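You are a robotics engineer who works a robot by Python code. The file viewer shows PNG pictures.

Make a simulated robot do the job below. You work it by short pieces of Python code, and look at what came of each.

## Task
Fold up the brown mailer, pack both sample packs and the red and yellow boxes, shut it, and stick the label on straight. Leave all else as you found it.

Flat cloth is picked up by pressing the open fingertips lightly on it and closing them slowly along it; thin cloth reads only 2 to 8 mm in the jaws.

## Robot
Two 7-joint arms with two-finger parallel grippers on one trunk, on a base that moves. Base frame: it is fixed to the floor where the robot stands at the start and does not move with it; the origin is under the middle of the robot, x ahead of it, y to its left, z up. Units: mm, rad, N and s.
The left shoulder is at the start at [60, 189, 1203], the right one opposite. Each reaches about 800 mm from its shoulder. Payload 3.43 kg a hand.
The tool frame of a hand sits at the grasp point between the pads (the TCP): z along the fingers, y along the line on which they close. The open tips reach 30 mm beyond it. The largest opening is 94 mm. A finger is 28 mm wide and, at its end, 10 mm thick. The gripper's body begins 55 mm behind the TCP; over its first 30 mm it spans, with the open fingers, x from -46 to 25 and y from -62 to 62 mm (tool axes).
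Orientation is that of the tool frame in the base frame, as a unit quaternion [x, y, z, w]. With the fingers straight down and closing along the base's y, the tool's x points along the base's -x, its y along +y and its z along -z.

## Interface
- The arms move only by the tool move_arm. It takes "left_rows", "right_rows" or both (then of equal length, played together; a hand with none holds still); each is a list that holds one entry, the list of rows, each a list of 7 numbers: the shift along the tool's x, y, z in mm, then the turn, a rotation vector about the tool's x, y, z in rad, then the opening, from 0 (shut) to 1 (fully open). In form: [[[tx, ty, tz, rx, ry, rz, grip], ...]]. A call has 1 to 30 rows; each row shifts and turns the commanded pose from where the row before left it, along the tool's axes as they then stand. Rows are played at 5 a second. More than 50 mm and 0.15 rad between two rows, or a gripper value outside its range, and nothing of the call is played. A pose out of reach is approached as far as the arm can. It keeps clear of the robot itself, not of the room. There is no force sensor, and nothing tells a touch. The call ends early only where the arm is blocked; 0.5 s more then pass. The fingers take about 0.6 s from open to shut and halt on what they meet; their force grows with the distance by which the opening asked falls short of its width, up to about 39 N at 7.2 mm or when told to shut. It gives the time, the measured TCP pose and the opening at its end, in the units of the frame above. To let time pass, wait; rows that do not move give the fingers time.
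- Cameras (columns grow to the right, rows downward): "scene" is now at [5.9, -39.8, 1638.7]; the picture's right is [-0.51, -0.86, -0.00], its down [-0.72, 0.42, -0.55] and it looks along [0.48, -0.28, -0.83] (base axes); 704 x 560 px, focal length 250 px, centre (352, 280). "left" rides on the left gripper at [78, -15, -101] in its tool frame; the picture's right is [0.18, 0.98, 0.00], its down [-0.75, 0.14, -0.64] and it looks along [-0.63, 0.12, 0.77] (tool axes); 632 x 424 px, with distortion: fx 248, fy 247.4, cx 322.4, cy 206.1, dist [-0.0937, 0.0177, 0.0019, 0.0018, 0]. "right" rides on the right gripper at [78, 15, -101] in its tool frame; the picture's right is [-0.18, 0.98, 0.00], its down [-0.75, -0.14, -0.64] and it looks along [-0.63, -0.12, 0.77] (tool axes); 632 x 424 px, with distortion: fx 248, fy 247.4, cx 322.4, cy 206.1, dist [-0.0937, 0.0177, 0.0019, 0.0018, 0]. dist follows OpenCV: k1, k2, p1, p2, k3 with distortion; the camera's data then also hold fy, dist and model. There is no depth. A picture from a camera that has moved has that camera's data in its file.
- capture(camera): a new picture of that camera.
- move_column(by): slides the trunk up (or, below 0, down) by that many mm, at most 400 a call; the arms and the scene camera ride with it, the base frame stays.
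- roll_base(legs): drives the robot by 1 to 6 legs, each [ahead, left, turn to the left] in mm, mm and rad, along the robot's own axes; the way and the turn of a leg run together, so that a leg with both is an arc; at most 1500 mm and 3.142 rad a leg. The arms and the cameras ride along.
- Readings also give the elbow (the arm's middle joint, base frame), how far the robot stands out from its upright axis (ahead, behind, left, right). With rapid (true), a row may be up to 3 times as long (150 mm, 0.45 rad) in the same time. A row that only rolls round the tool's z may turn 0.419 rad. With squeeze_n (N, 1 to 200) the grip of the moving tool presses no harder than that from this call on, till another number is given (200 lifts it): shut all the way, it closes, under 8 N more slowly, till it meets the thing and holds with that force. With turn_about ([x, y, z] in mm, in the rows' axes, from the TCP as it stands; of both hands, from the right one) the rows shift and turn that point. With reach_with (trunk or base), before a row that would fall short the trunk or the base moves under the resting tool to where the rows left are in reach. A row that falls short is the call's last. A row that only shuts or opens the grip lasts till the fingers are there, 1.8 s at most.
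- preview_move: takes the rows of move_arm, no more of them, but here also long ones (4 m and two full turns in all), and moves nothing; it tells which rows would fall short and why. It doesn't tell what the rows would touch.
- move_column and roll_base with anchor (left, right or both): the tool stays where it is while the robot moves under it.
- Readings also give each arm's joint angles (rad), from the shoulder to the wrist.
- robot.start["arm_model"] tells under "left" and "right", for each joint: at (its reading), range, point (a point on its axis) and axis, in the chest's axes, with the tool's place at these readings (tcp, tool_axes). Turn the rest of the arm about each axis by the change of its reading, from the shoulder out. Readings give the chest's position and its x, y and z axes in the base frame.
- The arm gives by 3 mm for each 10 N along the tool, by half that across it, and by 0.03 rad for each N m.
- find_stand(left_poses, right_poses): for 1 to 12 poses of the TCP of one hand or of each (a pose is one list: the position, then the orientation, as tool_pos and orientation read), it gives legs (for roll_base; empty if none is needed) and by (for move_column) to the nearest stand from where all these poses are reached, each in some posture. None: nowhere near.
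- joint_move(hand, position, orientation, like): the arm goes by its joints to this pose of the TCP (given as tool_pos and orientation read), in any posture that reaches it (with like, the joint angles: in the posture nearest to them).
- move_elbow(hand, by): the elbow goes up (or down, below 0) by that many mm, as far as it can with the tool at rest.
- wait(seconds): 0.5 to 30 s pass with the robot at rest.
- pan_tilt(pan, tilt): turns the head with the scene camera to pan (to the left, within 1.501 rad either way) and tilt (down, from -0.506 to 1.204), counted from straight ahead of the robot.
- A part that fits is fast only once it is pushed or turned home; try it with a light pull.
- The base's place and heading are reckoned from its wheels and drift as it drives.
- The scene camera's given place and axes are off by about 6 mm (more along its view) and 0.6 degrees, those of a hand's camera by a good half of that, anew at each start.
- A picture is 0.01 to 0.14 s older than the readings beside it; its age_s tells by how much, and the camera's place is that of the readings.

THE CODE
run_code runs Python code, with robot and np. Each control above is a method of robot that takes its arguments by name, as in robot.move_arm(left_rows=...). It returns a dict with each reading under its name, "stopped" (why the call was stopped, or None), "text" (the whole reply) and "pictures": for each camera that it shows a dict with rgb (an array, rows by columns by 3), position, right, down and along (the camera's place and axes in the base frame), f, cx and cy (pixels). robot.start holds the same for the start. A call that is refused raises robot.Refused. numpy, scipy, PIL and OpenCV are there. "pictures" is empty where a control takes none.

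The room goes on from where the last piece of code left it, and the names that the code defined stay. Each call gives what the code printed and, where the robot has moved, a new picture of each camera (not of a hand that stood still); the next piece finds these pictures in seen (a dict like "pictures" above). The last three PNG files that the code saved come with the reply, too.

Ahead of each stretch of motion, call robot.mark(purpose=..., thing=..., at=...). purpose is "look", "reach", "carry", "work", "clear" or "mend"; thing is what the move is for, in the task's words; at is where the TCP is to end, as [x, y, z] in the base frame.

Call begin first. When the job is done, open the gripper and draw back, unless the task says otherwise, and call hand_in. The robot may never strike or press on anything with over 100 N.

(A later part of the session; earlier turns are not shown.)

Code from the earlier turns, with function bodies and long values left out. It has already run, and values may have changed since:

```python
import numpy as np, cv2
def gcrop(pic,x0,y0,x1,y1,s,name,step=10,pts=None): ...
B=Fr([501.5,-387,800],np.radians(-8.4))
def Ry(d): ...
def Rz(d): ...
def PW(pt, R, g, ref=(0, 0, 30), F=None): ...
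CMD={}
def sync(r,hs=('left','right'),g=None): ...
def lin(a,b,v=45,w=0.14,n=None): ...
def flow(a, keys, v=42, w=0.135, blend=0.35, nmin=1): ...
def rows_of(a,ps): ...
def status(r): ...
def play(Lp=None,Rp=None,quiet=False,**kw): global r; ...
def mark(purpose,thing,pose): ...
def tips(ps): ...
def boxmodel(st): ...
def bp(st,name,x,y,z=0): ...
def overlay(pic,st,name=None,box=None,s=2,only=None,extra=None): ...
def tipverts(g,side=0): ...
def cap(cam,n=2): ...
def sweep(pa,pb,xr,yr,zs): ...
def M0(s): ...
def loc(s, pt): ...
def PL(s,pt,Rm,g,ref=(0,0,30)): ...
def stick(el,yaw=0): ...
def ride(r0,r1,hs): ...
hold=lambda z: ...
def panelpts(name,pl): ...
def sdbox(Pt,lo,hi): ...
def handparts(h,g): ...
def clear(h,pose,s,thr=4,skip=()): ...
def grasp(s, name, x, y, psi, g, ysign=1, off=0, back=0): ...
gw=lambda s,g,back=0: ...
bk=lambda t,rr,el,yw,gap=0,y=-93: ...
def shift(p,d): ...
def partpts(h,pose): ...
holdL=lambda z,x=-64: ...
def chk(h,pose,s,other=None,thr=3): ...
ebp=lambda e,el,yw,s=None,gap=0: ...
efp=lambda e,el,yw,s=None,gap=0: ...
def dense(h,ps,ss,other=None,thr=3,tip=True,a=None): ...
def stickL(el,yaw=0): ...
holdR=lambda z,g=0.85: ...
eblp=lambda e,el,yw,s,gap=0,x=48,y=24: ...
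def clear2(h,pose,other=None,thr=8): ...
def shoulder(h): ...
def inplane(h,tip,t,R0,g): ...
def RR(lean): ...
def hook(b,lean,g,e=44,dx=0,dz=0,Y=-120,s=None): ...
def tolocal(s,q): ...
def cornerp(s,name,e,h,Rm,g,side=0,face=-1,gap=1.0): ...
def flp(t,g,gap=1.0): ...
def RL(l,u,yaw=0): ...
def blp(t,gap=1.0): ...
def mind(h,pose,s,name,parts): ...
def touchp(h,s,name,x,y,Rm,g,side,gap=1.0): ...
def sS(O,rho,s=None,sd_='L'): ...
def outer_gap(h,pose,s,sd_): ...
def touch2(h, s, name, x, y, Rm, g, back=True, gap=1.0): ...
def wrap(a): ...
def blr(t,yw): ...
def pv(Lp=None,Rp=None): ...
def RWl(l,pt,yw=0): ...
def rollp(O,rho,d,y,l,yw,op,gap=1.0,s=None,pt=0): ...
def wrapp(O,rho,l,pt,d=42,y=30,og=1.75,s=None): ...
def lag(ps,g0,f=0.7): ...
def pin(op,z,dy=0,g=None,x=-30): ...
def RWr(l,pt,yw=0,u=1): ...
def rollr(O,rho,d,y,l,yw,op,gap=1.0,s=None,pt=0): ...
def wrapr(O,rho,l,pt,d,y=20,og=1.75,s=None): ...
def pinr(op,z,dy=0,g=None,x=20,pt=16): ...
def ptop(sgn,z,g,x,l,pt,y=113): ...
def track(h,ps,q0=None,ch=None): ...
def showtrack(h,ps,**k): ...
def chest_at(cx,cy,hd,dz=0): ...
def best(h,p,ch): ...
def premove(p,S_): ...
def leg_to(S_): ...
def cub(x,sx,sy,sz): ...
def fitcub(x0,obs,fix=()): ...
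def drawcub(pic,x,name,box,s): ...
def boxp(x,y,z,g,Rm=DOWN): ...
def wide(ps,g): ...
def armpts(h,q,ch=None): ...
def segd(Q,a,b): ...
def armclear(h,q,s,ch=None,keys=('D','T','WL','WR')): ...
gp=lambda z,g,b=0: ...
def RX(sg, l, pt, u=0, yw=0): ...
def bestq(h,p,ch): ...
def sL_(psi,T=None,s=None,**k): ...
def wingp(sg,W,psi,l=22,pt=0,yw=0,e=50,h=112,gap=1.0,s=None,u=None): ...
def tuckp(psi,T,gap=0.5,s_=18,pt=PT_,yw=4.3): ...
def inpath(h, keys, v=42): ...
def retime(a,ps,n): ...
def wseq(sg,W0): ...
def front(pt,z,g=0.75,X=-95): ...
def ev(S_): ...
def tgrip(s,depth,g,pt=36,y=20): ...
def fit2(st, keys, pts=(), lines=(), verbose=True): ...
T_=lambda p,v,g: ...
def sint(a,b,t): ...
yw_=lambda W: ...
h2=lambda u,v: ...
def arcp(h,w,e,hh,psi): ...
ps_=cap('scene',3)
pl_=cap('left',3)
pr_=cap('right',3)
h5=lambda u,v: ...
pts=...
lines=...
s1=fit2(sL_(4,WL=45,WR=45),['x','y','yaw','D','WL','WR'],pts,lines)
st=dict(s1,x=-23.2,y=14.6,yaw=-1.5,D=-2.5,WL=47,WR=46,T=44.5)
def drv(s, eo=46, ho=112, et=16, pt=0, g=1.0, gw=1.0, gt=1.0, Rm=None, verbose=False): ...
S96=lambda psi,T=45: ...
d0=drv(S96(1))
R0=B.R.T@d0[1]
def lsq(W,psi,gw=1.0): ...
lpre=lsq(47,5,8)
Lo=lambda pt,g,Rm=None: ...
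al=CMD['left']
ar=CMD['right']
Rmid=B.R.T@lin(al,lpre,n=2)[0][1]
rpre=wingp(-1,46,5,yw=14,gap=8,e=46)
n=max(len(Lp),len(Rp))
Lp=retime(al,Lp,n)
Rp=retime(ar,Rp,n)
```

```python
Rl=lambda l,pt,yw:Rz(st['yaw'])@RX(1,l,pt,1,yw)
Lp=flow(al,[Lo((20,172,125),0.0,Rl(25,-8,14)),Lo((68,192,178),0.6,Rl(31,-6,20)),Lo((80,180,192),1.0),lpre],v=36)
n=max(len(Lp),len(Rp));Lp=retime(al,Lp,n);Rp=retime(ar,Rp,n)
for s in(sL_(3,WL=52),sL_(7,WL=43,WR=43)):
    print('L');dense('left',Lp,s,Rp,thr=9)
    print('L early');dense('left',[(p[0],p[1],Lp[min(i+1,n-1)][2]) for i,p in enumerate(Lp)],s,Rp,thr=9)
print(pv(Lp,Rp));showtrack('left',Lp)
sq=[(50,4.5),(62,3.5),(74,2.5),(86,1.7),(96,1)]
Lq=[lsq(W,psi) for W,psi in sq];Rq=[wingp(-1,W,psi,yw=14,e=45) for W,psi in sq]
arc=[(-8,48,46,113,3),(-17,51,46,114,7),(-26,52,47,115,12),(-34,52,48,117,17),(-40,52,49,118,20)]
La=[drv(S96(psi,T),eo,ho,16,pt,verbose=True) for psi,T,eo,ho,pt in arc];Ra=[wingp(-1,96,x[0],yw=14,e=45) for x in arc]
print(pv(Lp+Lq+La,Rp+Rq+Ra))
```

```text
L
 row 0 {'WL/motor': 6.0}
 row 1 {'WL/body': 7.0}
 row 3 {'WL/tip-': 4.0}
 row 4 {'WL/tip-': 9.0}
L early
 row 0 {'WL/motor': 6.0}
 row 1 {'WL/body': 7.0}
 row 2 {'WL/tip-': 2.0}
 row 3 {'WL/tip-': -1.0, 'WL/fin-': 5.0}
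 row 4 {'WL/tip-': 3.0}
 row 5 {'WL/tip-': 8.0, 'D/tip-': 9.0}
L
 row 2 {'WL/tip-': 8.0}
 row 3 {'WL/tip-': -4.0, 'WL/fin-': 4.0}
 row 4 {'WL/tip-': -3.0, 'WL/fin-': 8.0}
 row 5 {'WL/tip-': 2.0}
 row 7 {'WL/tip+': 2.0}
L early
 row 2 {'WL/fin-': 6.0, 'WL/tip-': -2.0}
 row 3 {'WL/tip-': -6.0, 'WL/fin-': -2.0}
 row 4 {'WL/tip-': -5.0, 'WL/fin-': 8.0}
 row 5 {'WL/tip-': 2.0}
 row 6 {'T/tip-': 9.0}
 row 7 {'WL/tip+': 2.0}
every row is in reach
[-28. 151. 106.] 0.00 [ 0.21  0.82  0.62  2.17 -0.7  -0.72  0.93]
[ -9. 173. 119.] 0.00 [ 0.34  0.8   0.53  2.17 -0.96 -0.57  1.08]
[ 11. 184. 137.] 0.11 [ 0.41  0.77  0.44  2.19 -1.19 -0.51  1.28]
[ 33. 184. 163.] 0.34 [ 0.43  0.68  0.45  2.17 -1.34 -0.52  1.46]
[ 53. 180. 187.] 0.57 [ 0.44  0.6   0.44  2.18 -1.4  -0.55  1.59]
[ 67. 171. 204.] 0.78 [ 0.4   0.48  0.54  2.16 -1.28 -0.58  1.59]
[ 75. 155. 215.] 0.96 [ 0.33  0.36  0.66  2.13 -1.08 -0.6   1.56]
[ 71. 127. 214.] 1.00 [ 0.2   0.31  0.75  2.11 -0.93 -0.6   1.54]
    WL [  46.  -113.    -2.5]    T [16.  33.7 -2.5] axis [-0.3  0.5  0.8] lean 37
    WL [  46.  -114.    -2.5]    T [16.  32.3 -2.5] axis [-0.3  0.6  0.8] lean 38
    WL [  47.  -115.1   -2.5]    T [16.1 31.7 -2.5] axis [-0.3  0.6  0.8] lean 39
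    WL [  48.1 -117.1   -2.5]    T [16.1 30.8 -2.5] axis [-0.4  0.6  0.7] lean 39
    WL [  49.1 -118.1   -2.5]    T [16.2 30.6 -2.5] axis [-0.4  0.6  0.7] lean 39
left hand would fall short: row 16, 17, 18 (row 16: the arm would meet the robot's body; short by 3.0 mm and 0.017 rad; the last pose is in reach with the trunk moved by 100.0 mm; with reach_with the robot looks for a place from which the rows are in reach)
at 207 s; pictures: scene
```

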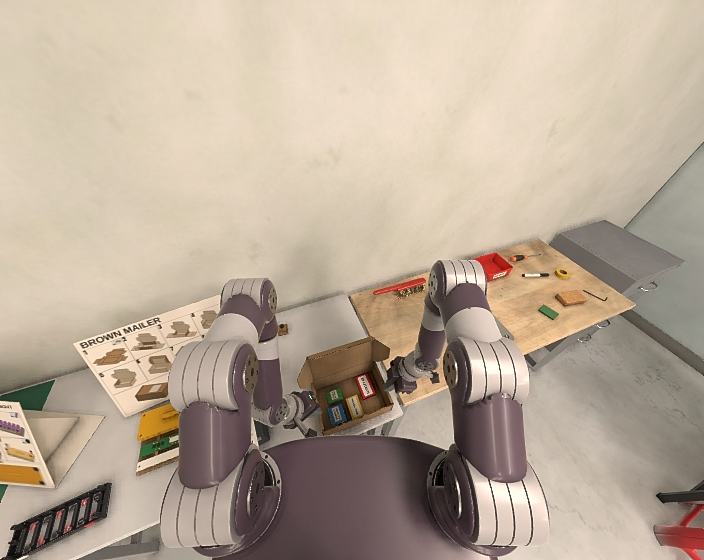

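```python
def drv2(s,eo,ho,et,pt,verbose=False):
    a,b=eo,ho
    for _ in range(5):
        p=drv(s,a,b,et,pt);M=boxmodel(s)['WL'][0];V=(B.b(p[0])+(tipverts(1,1)*[11/12,1,1])@(B.R.T@p[1]).T-M[:3,3])@M[:3,:3];v=V[np.argmax(V[:,2])]
        if abs(v[0]-eo)+abs(-v[1]-ho)<1: break
        a-=0.8*(v[0]-eo);b-=0.8*(-v[1]-ho)
    return drv(s,a,b,et,pt,verbose=verbose)
Lp=flow(al,[Lo((0,178,122),0.0,Rl(25,-4,12)),Lo((72,190,178),0.0,Rl(28,-6,16)),Lo((80,172,190),0.9),lpre],v=34)
n=max(len(Lp),len(Rp));Lp=retime(al,Lp,n);Rp=retime(ar,Rp,n)
for s in(sL_(3,WL=52),sL_(7,WL=43,WR=43)):
    print('L');dense('left',Lp,s,Rp,thr=9)
    print('L early');dense('left',[(p[0],p[1],Lp[min(i+1,n-1)][2]) for i,p in enumerate(Lp)],s,Rp,thr=9)
print(pv(Lp,Rp));showtrack('left',Lp)
arc=[(-8,48,46,113,17,1),(-17,51,46,114,18,2),(-26,52,47,115,20,2),(-34,52,48,116,21,0),(-40,52,48,117,22,-2)]
La=[drv2(S96(psi,T),eo,ho,et,pt,verbose=True) for psi,T,eo,ho,et,pt in arc];Ra=[wingp(-1,96,x[0],yw=14,e=45) for x in arc]
print(pv(Lp+Lq+La,Rp+Rq+Ra))
print(np.round([np.linalg.norm(x[:3]) for x in rows_of(CMD['left'],Lp+Lq+La)],1),np.round([np.linalg.norm(x[3:6]) for x in rows_of(CMD['left'],Lp+Lq+La)],2))
```

```text
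L
L early
L
 row 7 {'WL/tip-': 8.0, 'D/tip-': 5.0, 'T/tip-': 6.0}
 row 8 {'D/tip-': 8.0, 'T/tip-': 5.0, 'WL/tip+': 2.0}
L early
 row 6 {'WL/tip-': 8.0}
 row 7 {'D/tip-': 5.0, 'WL/tip-': 9.0, 'T/tip-': 6.0}
 row 8 {'T/tip-': 8.0, 'WL/tip+': 2.0}
every row is in reach
[-35. 154. 105.] 0.00 [ 0.21  0.85  0.62  2.21 -0.64 -0.78  0.85]
[-24. 179. 116.] 0.00 [ 0.36  0.81  0.56  2.23 -0.79 -0.65  0.86]
[ -7. 193. 131.] 0.00 [ 0.43  0.78  0.49  2.24 -0.98 -0.55  0.99]
[ 17. 198. 150.] 0.00 [ 0.46  0.73  0.44  2.22 -1.2  -0.51  1.23]
[ 41. 200. 168.] 0.01 [ 0.48  0.73  0.31  2.24 -1.4  -0.5   1.46]
[ 57. 193. 184.] 0.18 [ 0.46  0.66  0.34  2.22 -1.41 -0.52  1.56]
[ 67. 174. 198.] 0.51 [ 0.4   0.52  0.51  2.17 -1.23 -0.56  1.53]
[ 74. 154. 210.] 0.83 [ 0.32  0.39  0.65  2.14 -1.05 -0.6   1.52]
[ 71. 127. 214.] 1.00 [ 0.2   0.31  0.75  2.11 -0.93 -0.6   1.54]
    WL [  46.  -113.    -2.5]    T [17.  33.8 -2.5] axis [-0.2  0.6  0.8] lean 37
    WL [  46.2 -114.2   -2.5]    T [18.2 32.4 -2.5] axis [-0.2  0.6  0.8] lean 39
    WL [  53.3 -114.5   -2.5]    T [21.4 34.9 -2.5] axis [-0.1  0.7  0.7] lean 43
    WL [  47.4 -115.7   -2.4]    T [40.7 32.6 -2.5] axis [0.  0.7 0.8] lean 41
    WL [  47.9 -117.    -2.5]    T [21.9 31.  -2.5] axis [0.1 0.6 0.8] lean 39
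left hand would fall short: row 18, 19 (row 18: the arm would meet the robot's body; short by 11.0 mm and 0.07 rad; the last pose is in reach with the trunk moved by 50.0 mm; with reach_with the robot looks for a place from which the rows are in reach)
[30.2 29.9 27.4 30.  29.9 23.3 23.7 23.9 26.9 10.1 11.  10.6 10.1  8.2 21.7 21.5 27.  30.7 13.7] [0.  0.  0.  0.  0.  0.1 0.1 0.1 0.  0.  0.  0.  0.  0.  0.1 0.1 0.1 0.2 0.1]
at 207 s; pictures: scene
```

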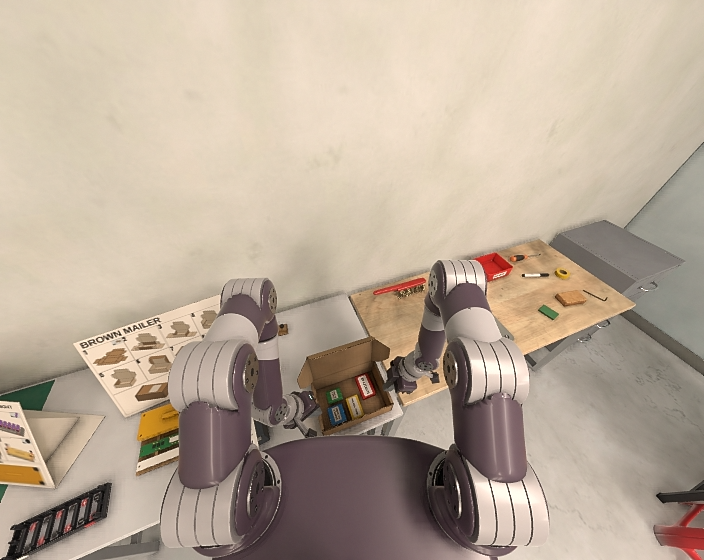

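```python
for h in('left','right'):
    dense(h,[shift(CMD[h],np.array([0,0,z])) for z in(40,80,120)],sL_(3,WL=52,WR=50),None,thr=12)
mark('mend','both wings of the lid',shift(CMD['right'],np.array([0,0,95.])))
r=robot.move_column(by=95);sync(r);status(r)
print([l for l in r['text'].split('\n') if 'trunk' in l])
```

```text
left tip [-45.7 129.2 188.2] err [0. 0. 0.] rot [0. 0. 0.] w 0.0 q [0.044, 0.871, 0.67, 2.199, -0.496, -0.899, 0.89]
right tip [-57.8 -97.1 185.6] err [0. 0. 0.] rot [0. 0. 0.] w 0.0 q [0.024, 0.97, 0.295, 2.03, -1.293, -0.401, -0.407]
t 208.2 chest z 1373.0 stopped None
['trunk travel left (down, up): [-947.0, 43.0]']
at 208 s; pictures: scene, right, left
```

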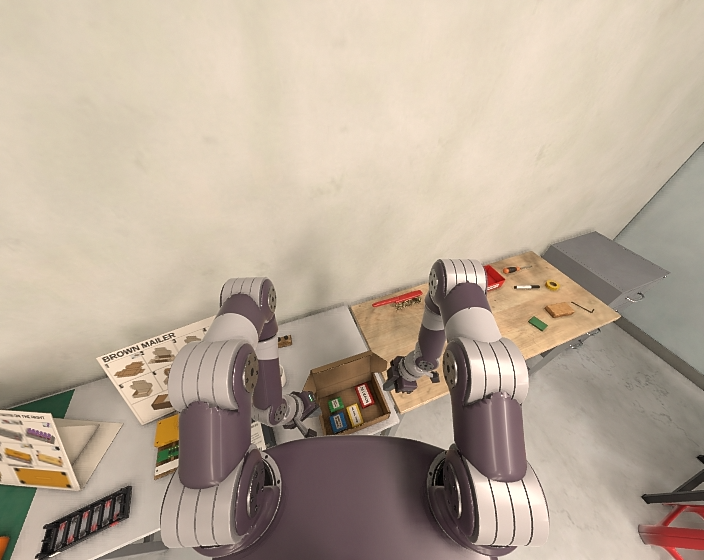

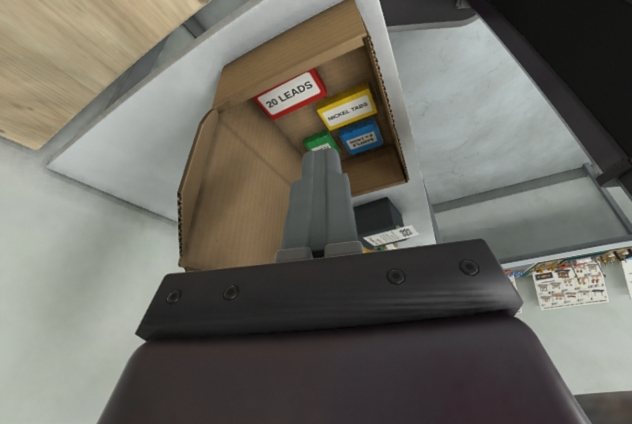

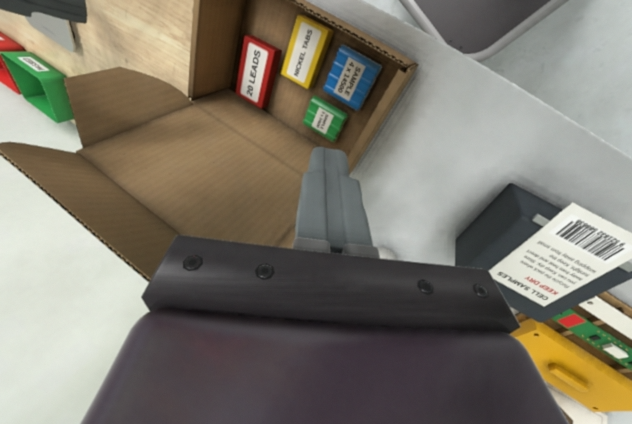

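```python
al=CMD['left'];ar=CMD['right']
Lp=flow(al,[Lo((15,184,186),0.0,Rl(28,-2,16)),Lo((74,190,186),0.15,Rl(30,-2,18)),Lo((84,172,190),0.9),lpre],v=32)
Rp=flow(ar,[PL(st,(10,-180,184),RX(-1,22,0,0,14),0),PL(st,(55,-186,184),RX(-1,22,0,0,14),0),PL(st,(72,-172,184),RX(-1,22,0,0,14),0),rpre],v=30)
n=max(len(Lp),len(Rp));Lp=retime(al,Lp,n);Rp=retime(ar,Rp,n)
for s in(sL_(3,WL=52,WR=50),sL_(7,WL=43,WR=43)):
    print('L');dense('left',Lp,s,Rp,thr=9)
    print('L early');dense('left',[(p[0],p[1],Lp[min(i+1,n-1)][2]) for i,p in enumerate(Lp)],s,Rp,thr=9)
    print('R');dense('right',Rp,s,Lp,thr=9)
arc=[(-8,48,46,113,3),(-17,51,46,114,7),(-26,52,47,115,12),(-34,52,48,117,17),(-40,52,49,118,20)]
La=[drv(S96(psi,T),eo,ho,16,pt) for psi,T,eo,ho,pt in arc]
print(pv(Lp+Lq+La,Rp+Rq+Ra));showtrack('left',Lp+La);showtrack('right',Rp)
overlay(seen['left'],st,'b.png',None,2,only=['D','T','WL','WR','F','SL','SR','B','OL'])
overlay(seen['right'],st,'c.png',None,2,only=['D','T','WL','WR','F','SL','SR','B','IL','OR'])
```

```text
L
L early
R
L
 row 6 {'D/tip-': 6.0, 'T/tip-': 8.0}
 row 7 {'T/tip-': 7.0, 'WL/tip+': 2.0}
L early
 row 4 {'WL/tip-': 4.0}
 row 6 {'D/tip-': 7.0, 'T/tip-': 8.0}
 row 7 {'WL/tip+': 2.0}
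R
 row 6 {'WR/tip+': 9.0}
 row 7 {'WR/tip+': 2.0}
every row is in reach
[-31. 153. 187.] 0.00 [ 0.22  0.88  0.65  2.17 -0.61 -0.82  0.84]
[-17. 176. 187.] 0.00 [ 0.38  0.86  0.65  2.12 -0.74 -0.73  0.83]
[  1. 194. 187.] 0.02 [ 0.48  0.89  0.58  2.11 -0.87 -0.67  0.87]
[ 27. 197. 188.] 0.07 [ 0.5   0.92  0.5   2.08 -0.97 -0.63  0.99]
[ 53. 193. 191.] 0.20 [ 0.48  0.91  0.49  2.02 -1.04 -0.62  1.13]
[ 69. 175. 201.] 0.51 [ 0.41  0.86  0.53  2.01 -0.95 -0.67  1.19]
[ 77. 152. 211.] 0.84 [ 0.32  0.79  0.6   2.   -0.81 -0.74  1.23]
[ 71. 127. 214.] 1.00 [ 0.21  0.73  0.69  1.98 -0.72 -0.77  1.26]
[ 21.  87. 208.] 1.00 [ 0.01  0.67  0.91  1.94 -0.54 -0.95  1.17]
[  1.  86. 200.] 1.00 [-0.02  0.69  1.02  1.9  -0.5  -1.06  1.04]
[-19.  86. 189.] 1.00 [-0.07  0.74  1.12  1.84 -0.43 -1.22  0.93]
[-35.  85. 177.] 1.00 [-0.18  0.8   1.2   1.77 -0.31 -1.36  0.88]
[-46.  85. 166.] 1.00 [-0.25  0.9   1.21  1.73 -0.25 -1.47  0.86]
[ -47. -115.  185.] 0.00 [ 0.06  1.    0.25  1.99 -1.46 -0.38 -0.27]
[ -37. -133.  185.] 0.00 [ 0.1   1.01  0.24  1.93 -1.65 -0.38 -0.11]
[ -26. -149.  184.] 0.00 [ 0.13  1.03  0.22  1.87 -1.82 -0.39  0.05]
[ -13. -163.  184.] 0.00 [ 0.15  1.05  0.2   1.81 -1.98 -0.41  0.2 ]
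[   5. -168.  184.] 0.00 [ 0.13  1.09  0.15  1.76 -2.09 -0.44  0.33]
[  23. -167.  184.] 0.00 [ 0.11  1.08  0.2   1.66 -2.18 -0.46  0.45]
[  36. -159.  184.] 0.00 [ 0.08  1.05  0.28  1.57 -2.22 -0.48  0.53]
[  41. -144.  184.] 0.00 [ 0.04  1.04  0.31  1.56 -2.19 -0.47  0.54]
at 208 s; pictures: scene, b.png, c.png
```

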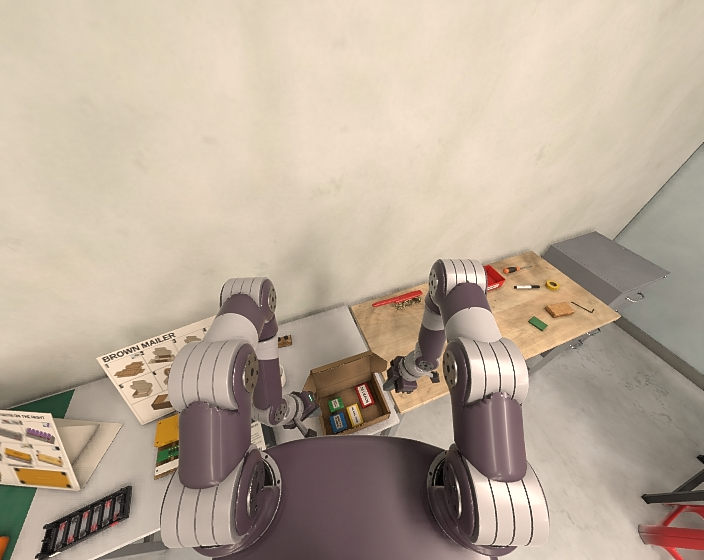

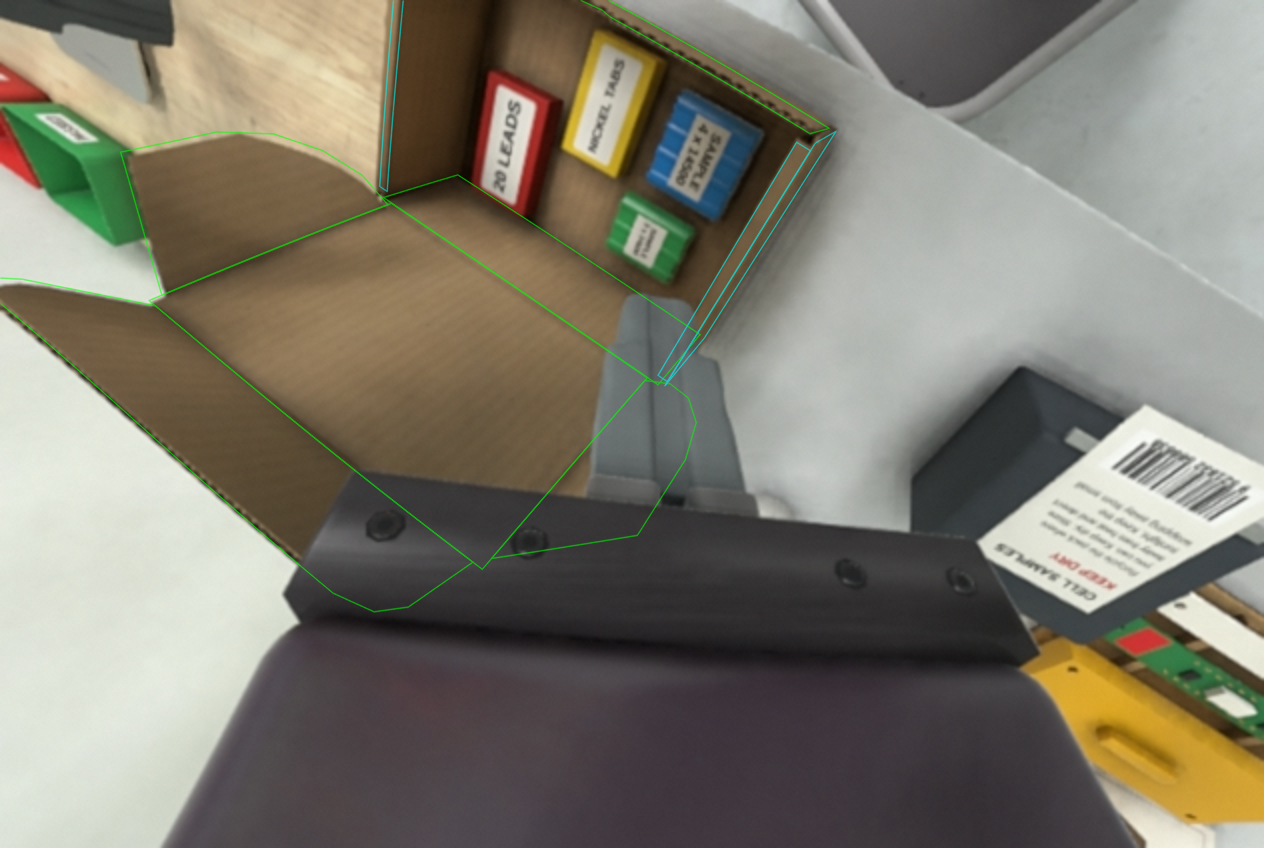

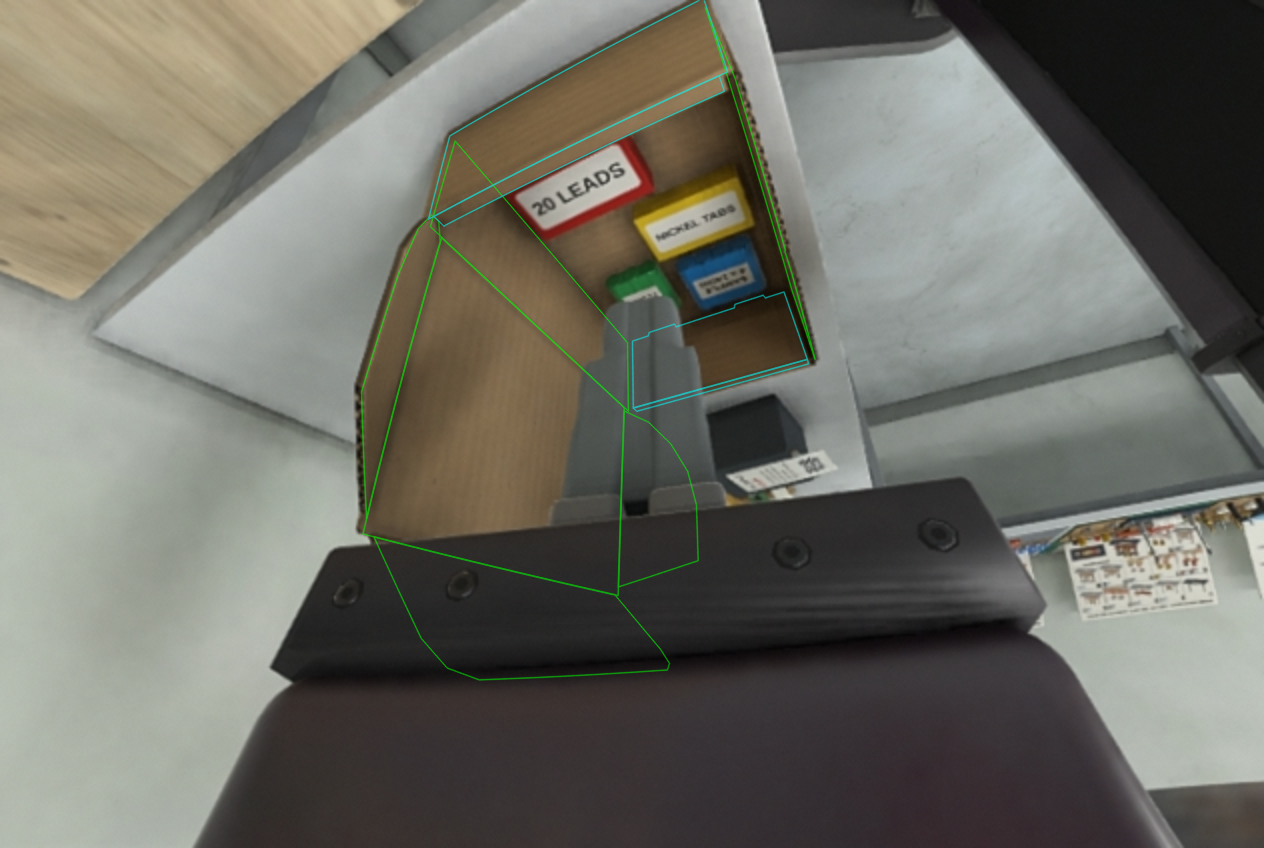

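```python
gs=[0,0,0,0,0.02,0.3,0.75,1.0]
Lp2=[(p[0]+p[1][:,1]*0,p[1],g) for p,g in zip(Lp,gs)]
dense('left',Lp2,st,Rp,thr=8)
mark('mend','both wings of the lid',Rq[-1])
play(Lp2+Lq,Rp+Rq)
ps_=cap('scene',3);pl_=cap('left',3);pr_=cap('right',3)
s=S96(1)
overlay(ps_,s,'a.png',(260,300,460,500),5,only=['D','T','WL','WR','F','SL','SR'])
overlay(pl_,s,'b.png',None,2,only=['D','T','WL','WR','F','SL','SR','B'])
overlay(pr_,s,'c.png',None,2,only=['D','T','WL','WR','F','SL','SR','B','IL'])
```

```text
row 6 {'D/tip-': 8.0}
left tip [ 41.   87.5 213.4] err [-1.6 -0.   0.5] rot [-0.1  0.1 -0.2] w 94.0 q [0.01, 0.859, 0.517, 2.15, -0.511, -0.908, 1.239]
right tip [  12.6 -104.6  184.7] err [-0.5 -2.7  2.1] rot [-0.2 -0.2  0.2] w 0.0 q [-0.037, 1.126, 0.044, 1.909, -1.756, -0.391, 0.148]
t 211.3 chest z 1373.0 stopped None
at 211 s; pictures: scene, right, left, a.png, b.png, c.png
```

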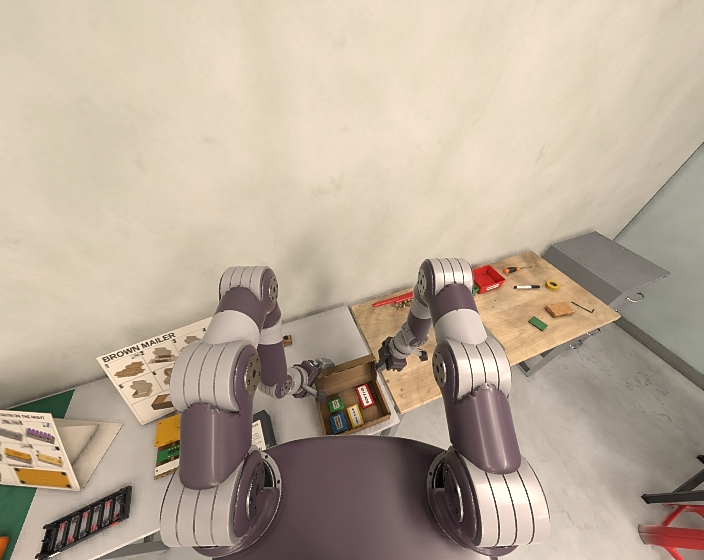

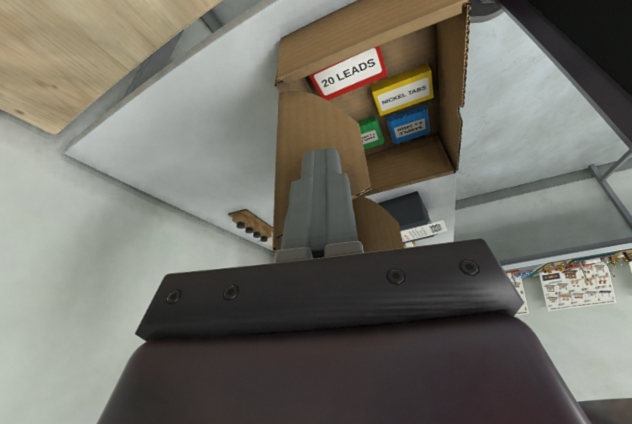

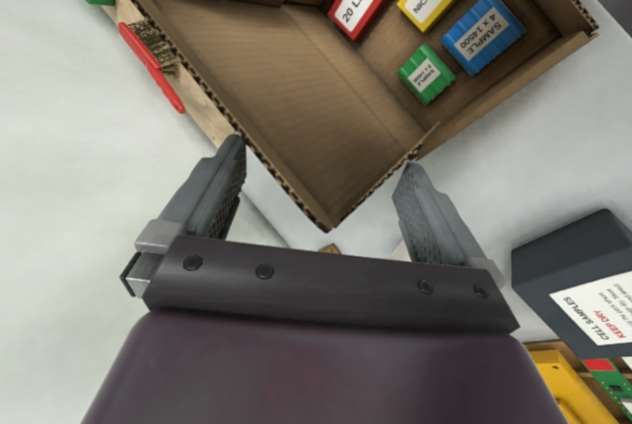

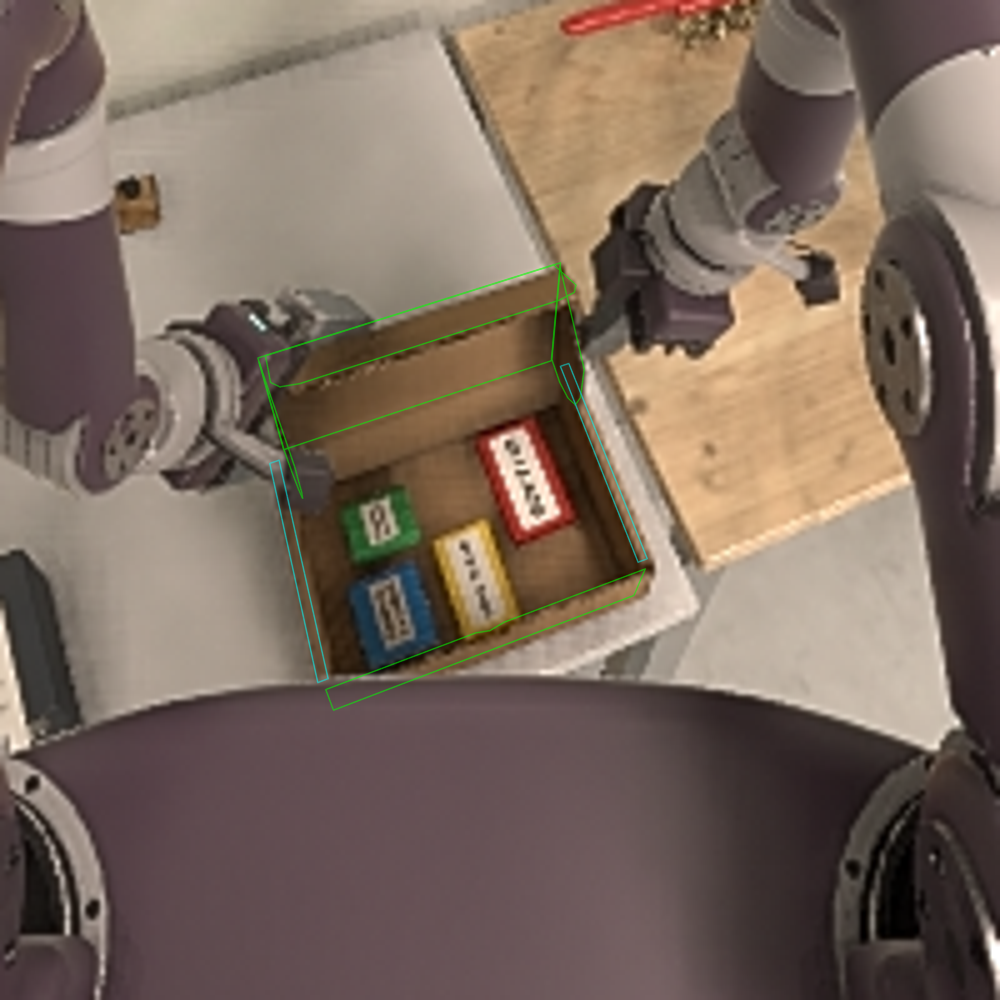

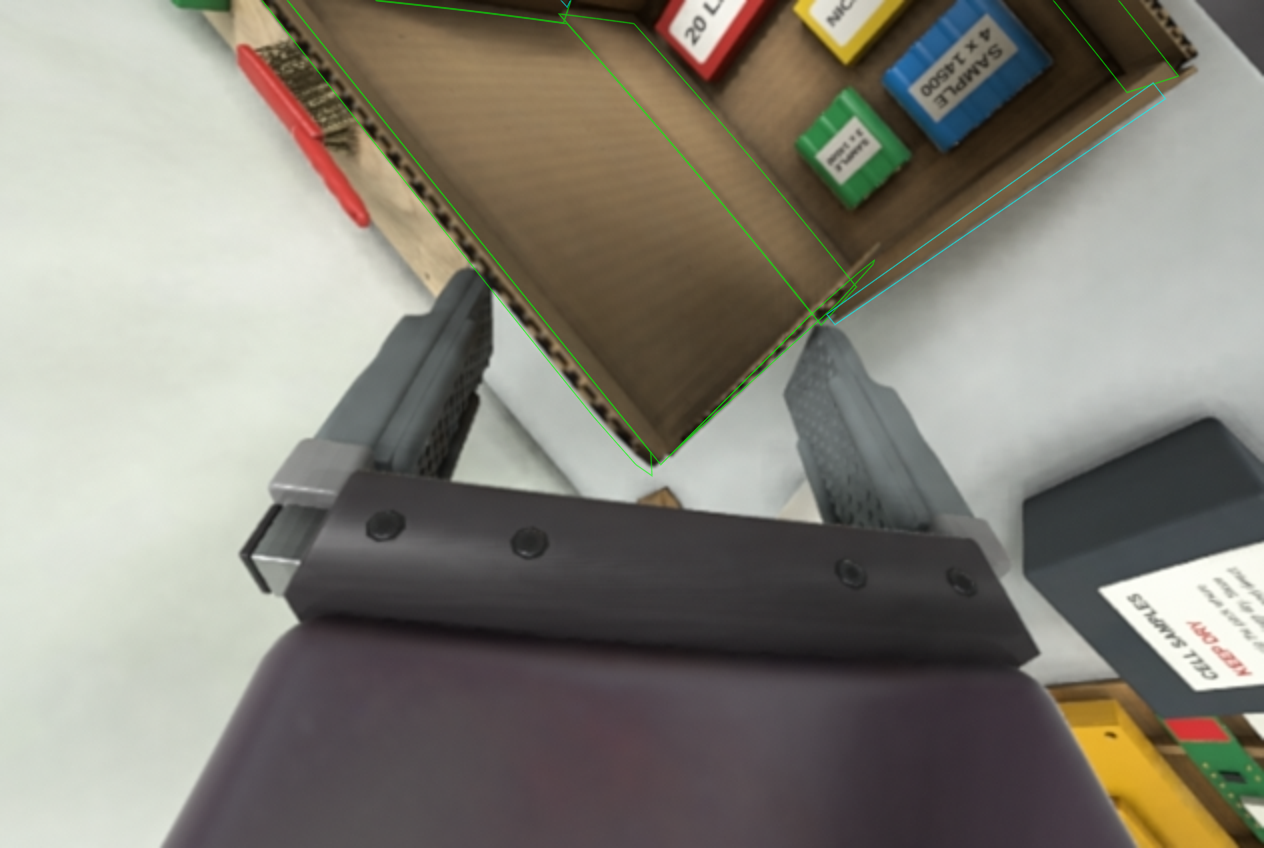

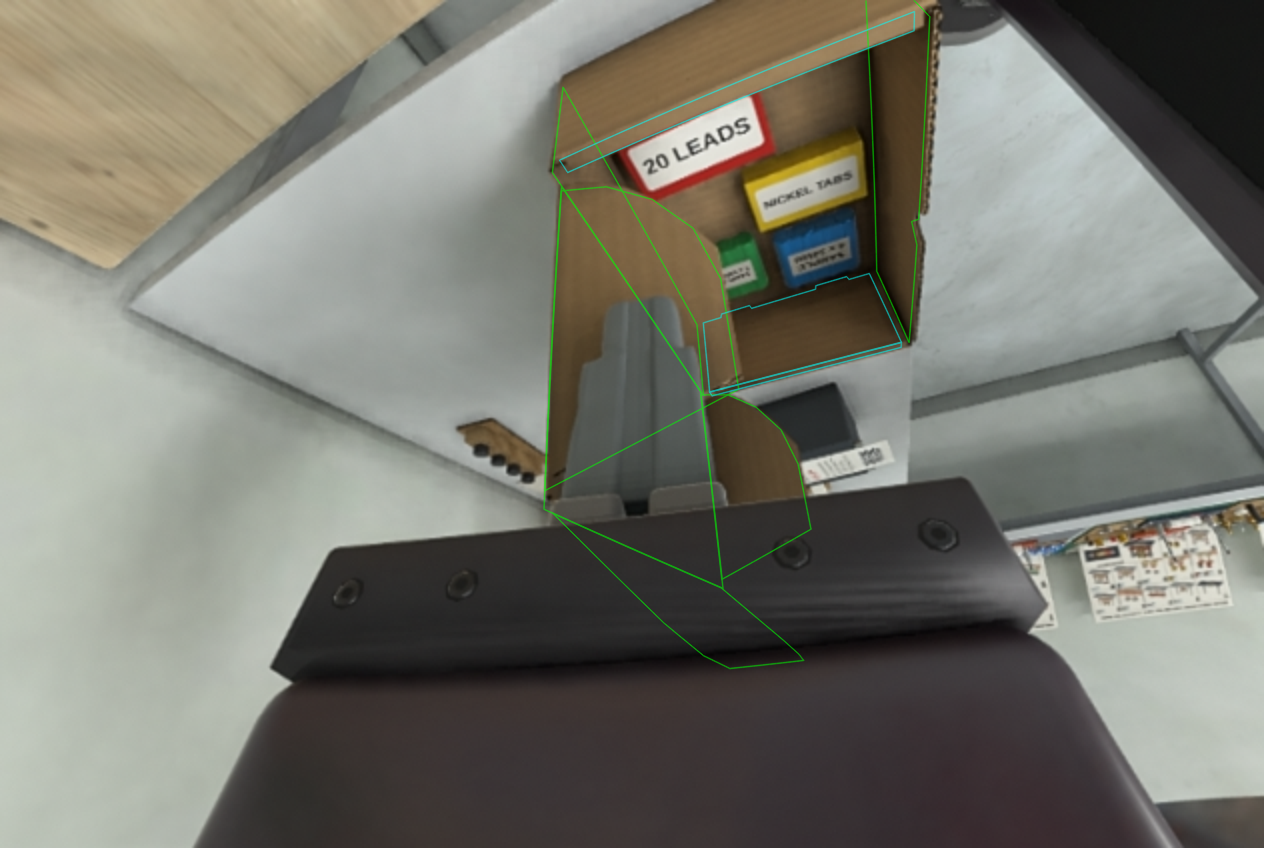

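```python
st=dict(st,x=-24.7)
arc=[(-5,47,46,112.5,2),(-12,49,46,113,5),(-20,51,46,114,8)]
La=[drv(S96(psi,T),eo,ho,16,pt) for psi,T,eo,ho,pt in arc];Ra=[shift(wingp(-1,96,x[0],yw=14,e=45),np.array([0,1.,-1])) for x in arc]
print(pv(La,Ra))
mark('work','lid of the mailer',La[-1])
play(La,Ra)
ps_=cap('scene',3);pl_=cap('left',3);pr_=cap('right',3)
s=S96(-20,51)
overlay(ps_,s,'a.png',(260,300,460,500),5,only=['D','T','WL','WR','F','SL','SR'])
overlay(pl_,s,'b.png',None,2,only=['D','T','WL','WR','F','SL','SR','B'])
overlay(pr_,s,'c.png',None,2,only=['D','T','WL','WR','F','SL','SR','B','IL'])
```

```text
every row is in reach
left tip [ -8.6  85.5 197.9] err [-1.3  0.   1.5] rot [-0.4  0.1 -0.2] w 94.0 q [-0.002, 0.951, 0.7, 2.119, -0.497, -1.22, 0.923]
right tip [ -27.4 -101.4  158.6] err [-1.7 -1.6 -0.1] rot [ 0.1 -0.3  0.2] w 0.0 q [-0.003, 1.103, 0.213, 1.908, -1.435, -0.389, -0.234]
t 212.4 chest z 1373.0 stopped None
at 212 s; pictures: scene, right, left, a.png, b.png, c.png
```

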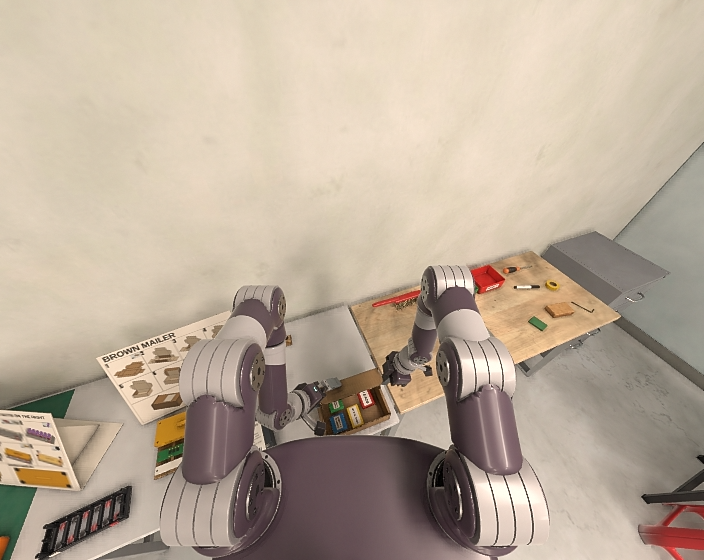

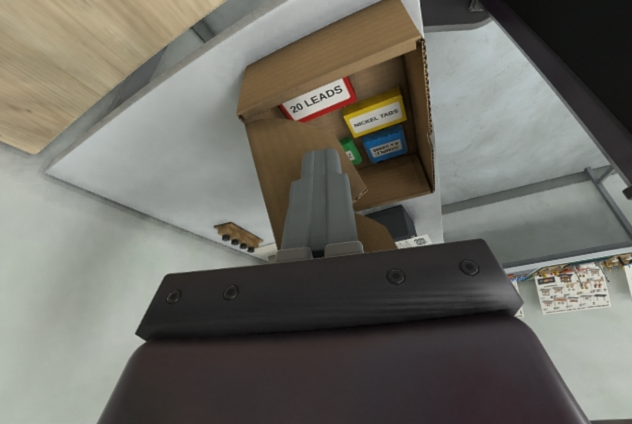

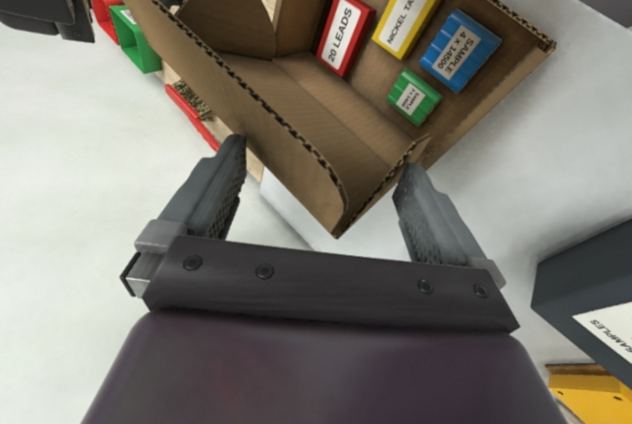

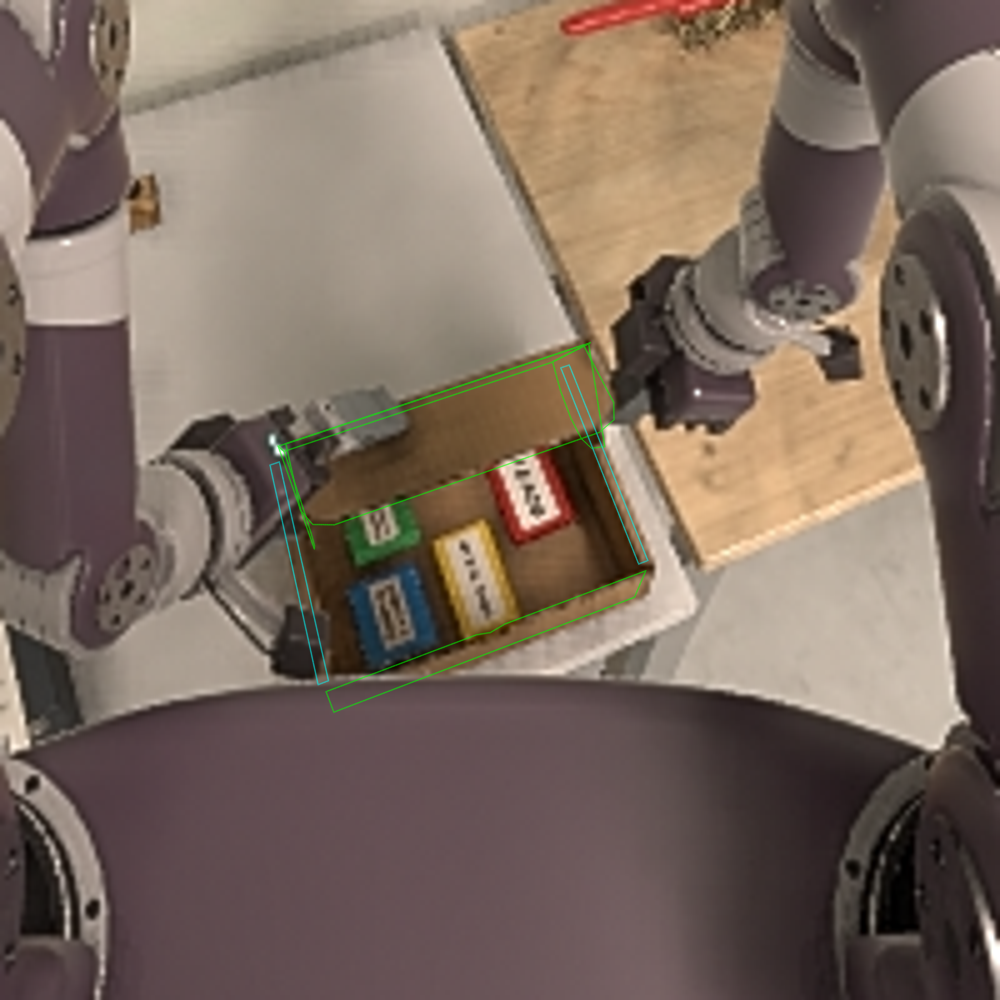

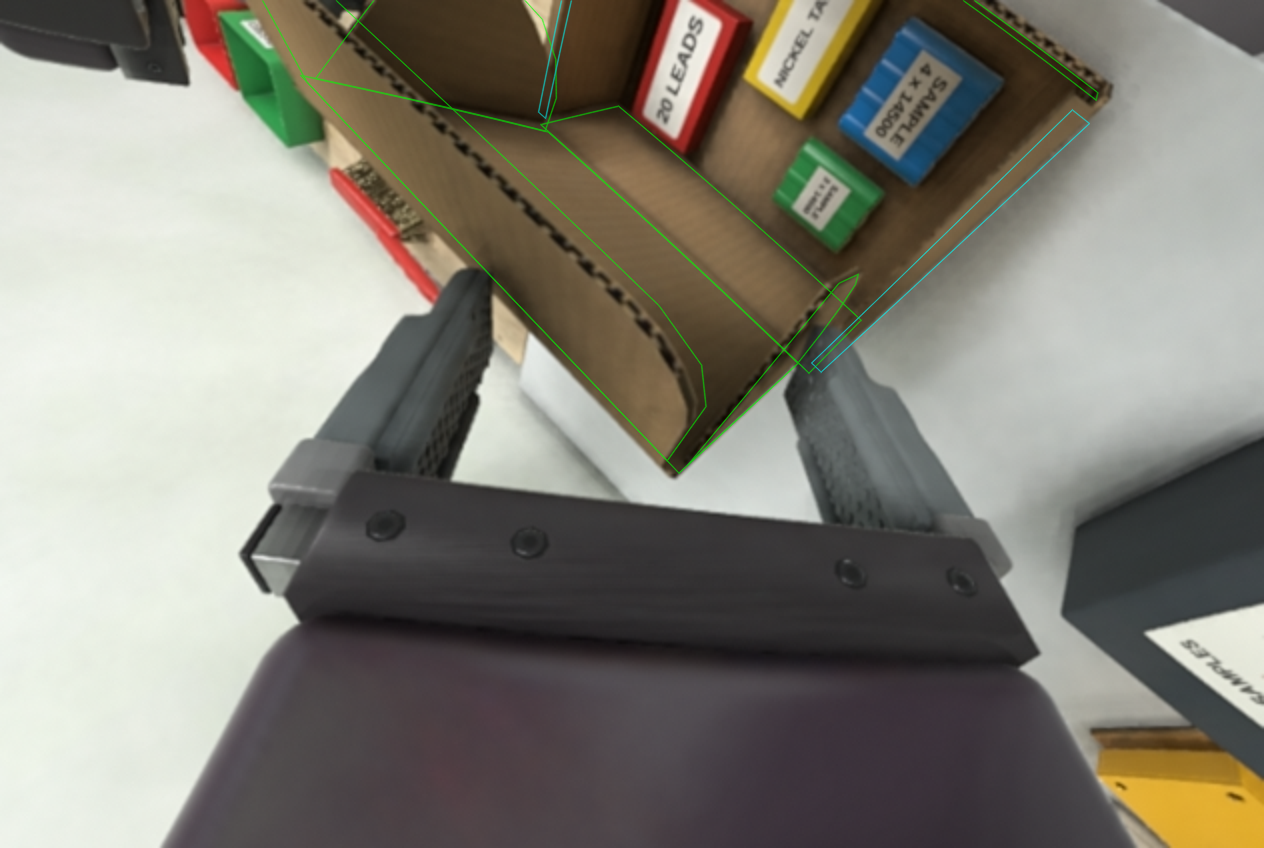

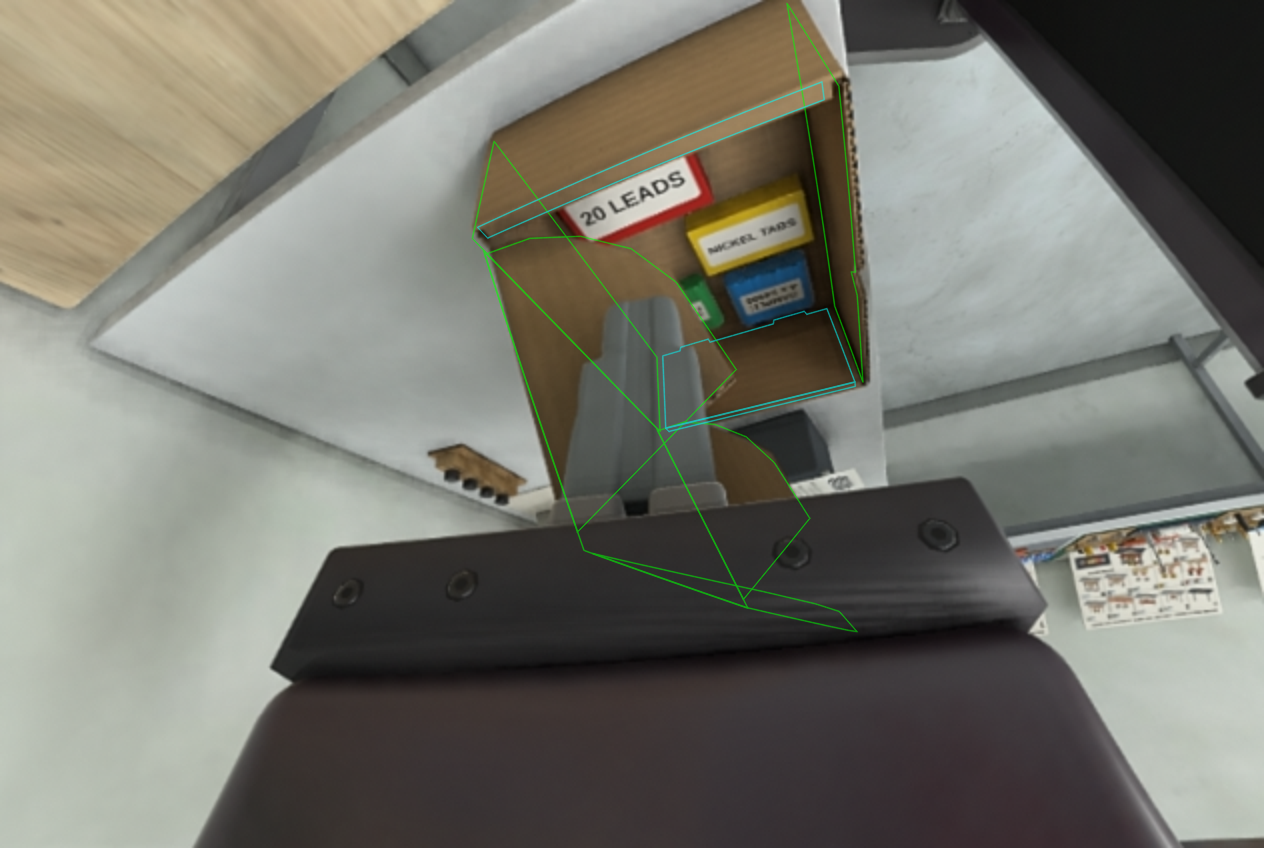

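```python
arc=[(-27,50,46,114,12),(-35,50,47,115,17),(-42,50,48,116,21)]
La=[drv(S96(psi,T),eo,ho,16,pt) for psi,T,eo,ho,pt in arc];Ra=[shift(wingp(-1,96,x[0],yw=14,e=45),np.array([0,1.,-1])) for x in arc]
t=pv(La,Ra);print(t)
dense('left',La,[S96(a_[0],50) for a_ in arc],Ra,thr=6,tip=False)
if t.startswith('every row'):
    mark('work','lid of the mailer',La[-1])
    play(La,Ra)
    ps_=cap('scene',3);pl_=cap('left',3);pr_=cap('right',3)
    s=S96(-42,50)
    overlay(ps_,s,'a.png',(260,300,460,500),5,only=['D','T','WL','WR','F','SL','SR'])
    overlay(pl_,s,'b.png',None,2,only=['D','T','WL','WR','F','SL','SR','B'])
    overlay(pr_,s,'c.png',None,2,only=['D','T','WL','WR','F','SL','SR','B','IL'])
```

```text
every row is in reach
left tip [-50.5  84.7 164.4] err [-1.3 -0.6  2. ] rot [-0.7  0.  -0.2] w 94.0 q [-0.183, 1.175, 0.902, 1.918, -0.339, -1.63, 0.742]
right tip [ -54.9 -102.4  123.6] err [-1.8 -3.2  1.7] rot [ 0.1 -0.3  0.2] w 0.0 q [0.028, 1.152, 0.347, 1.82, -1.239, -0.407, -0.48]
t 213.4 chest z 1371.1 stopped None
at 213 s; pictures: scene, right, left, a.png, b.png, c.png
```

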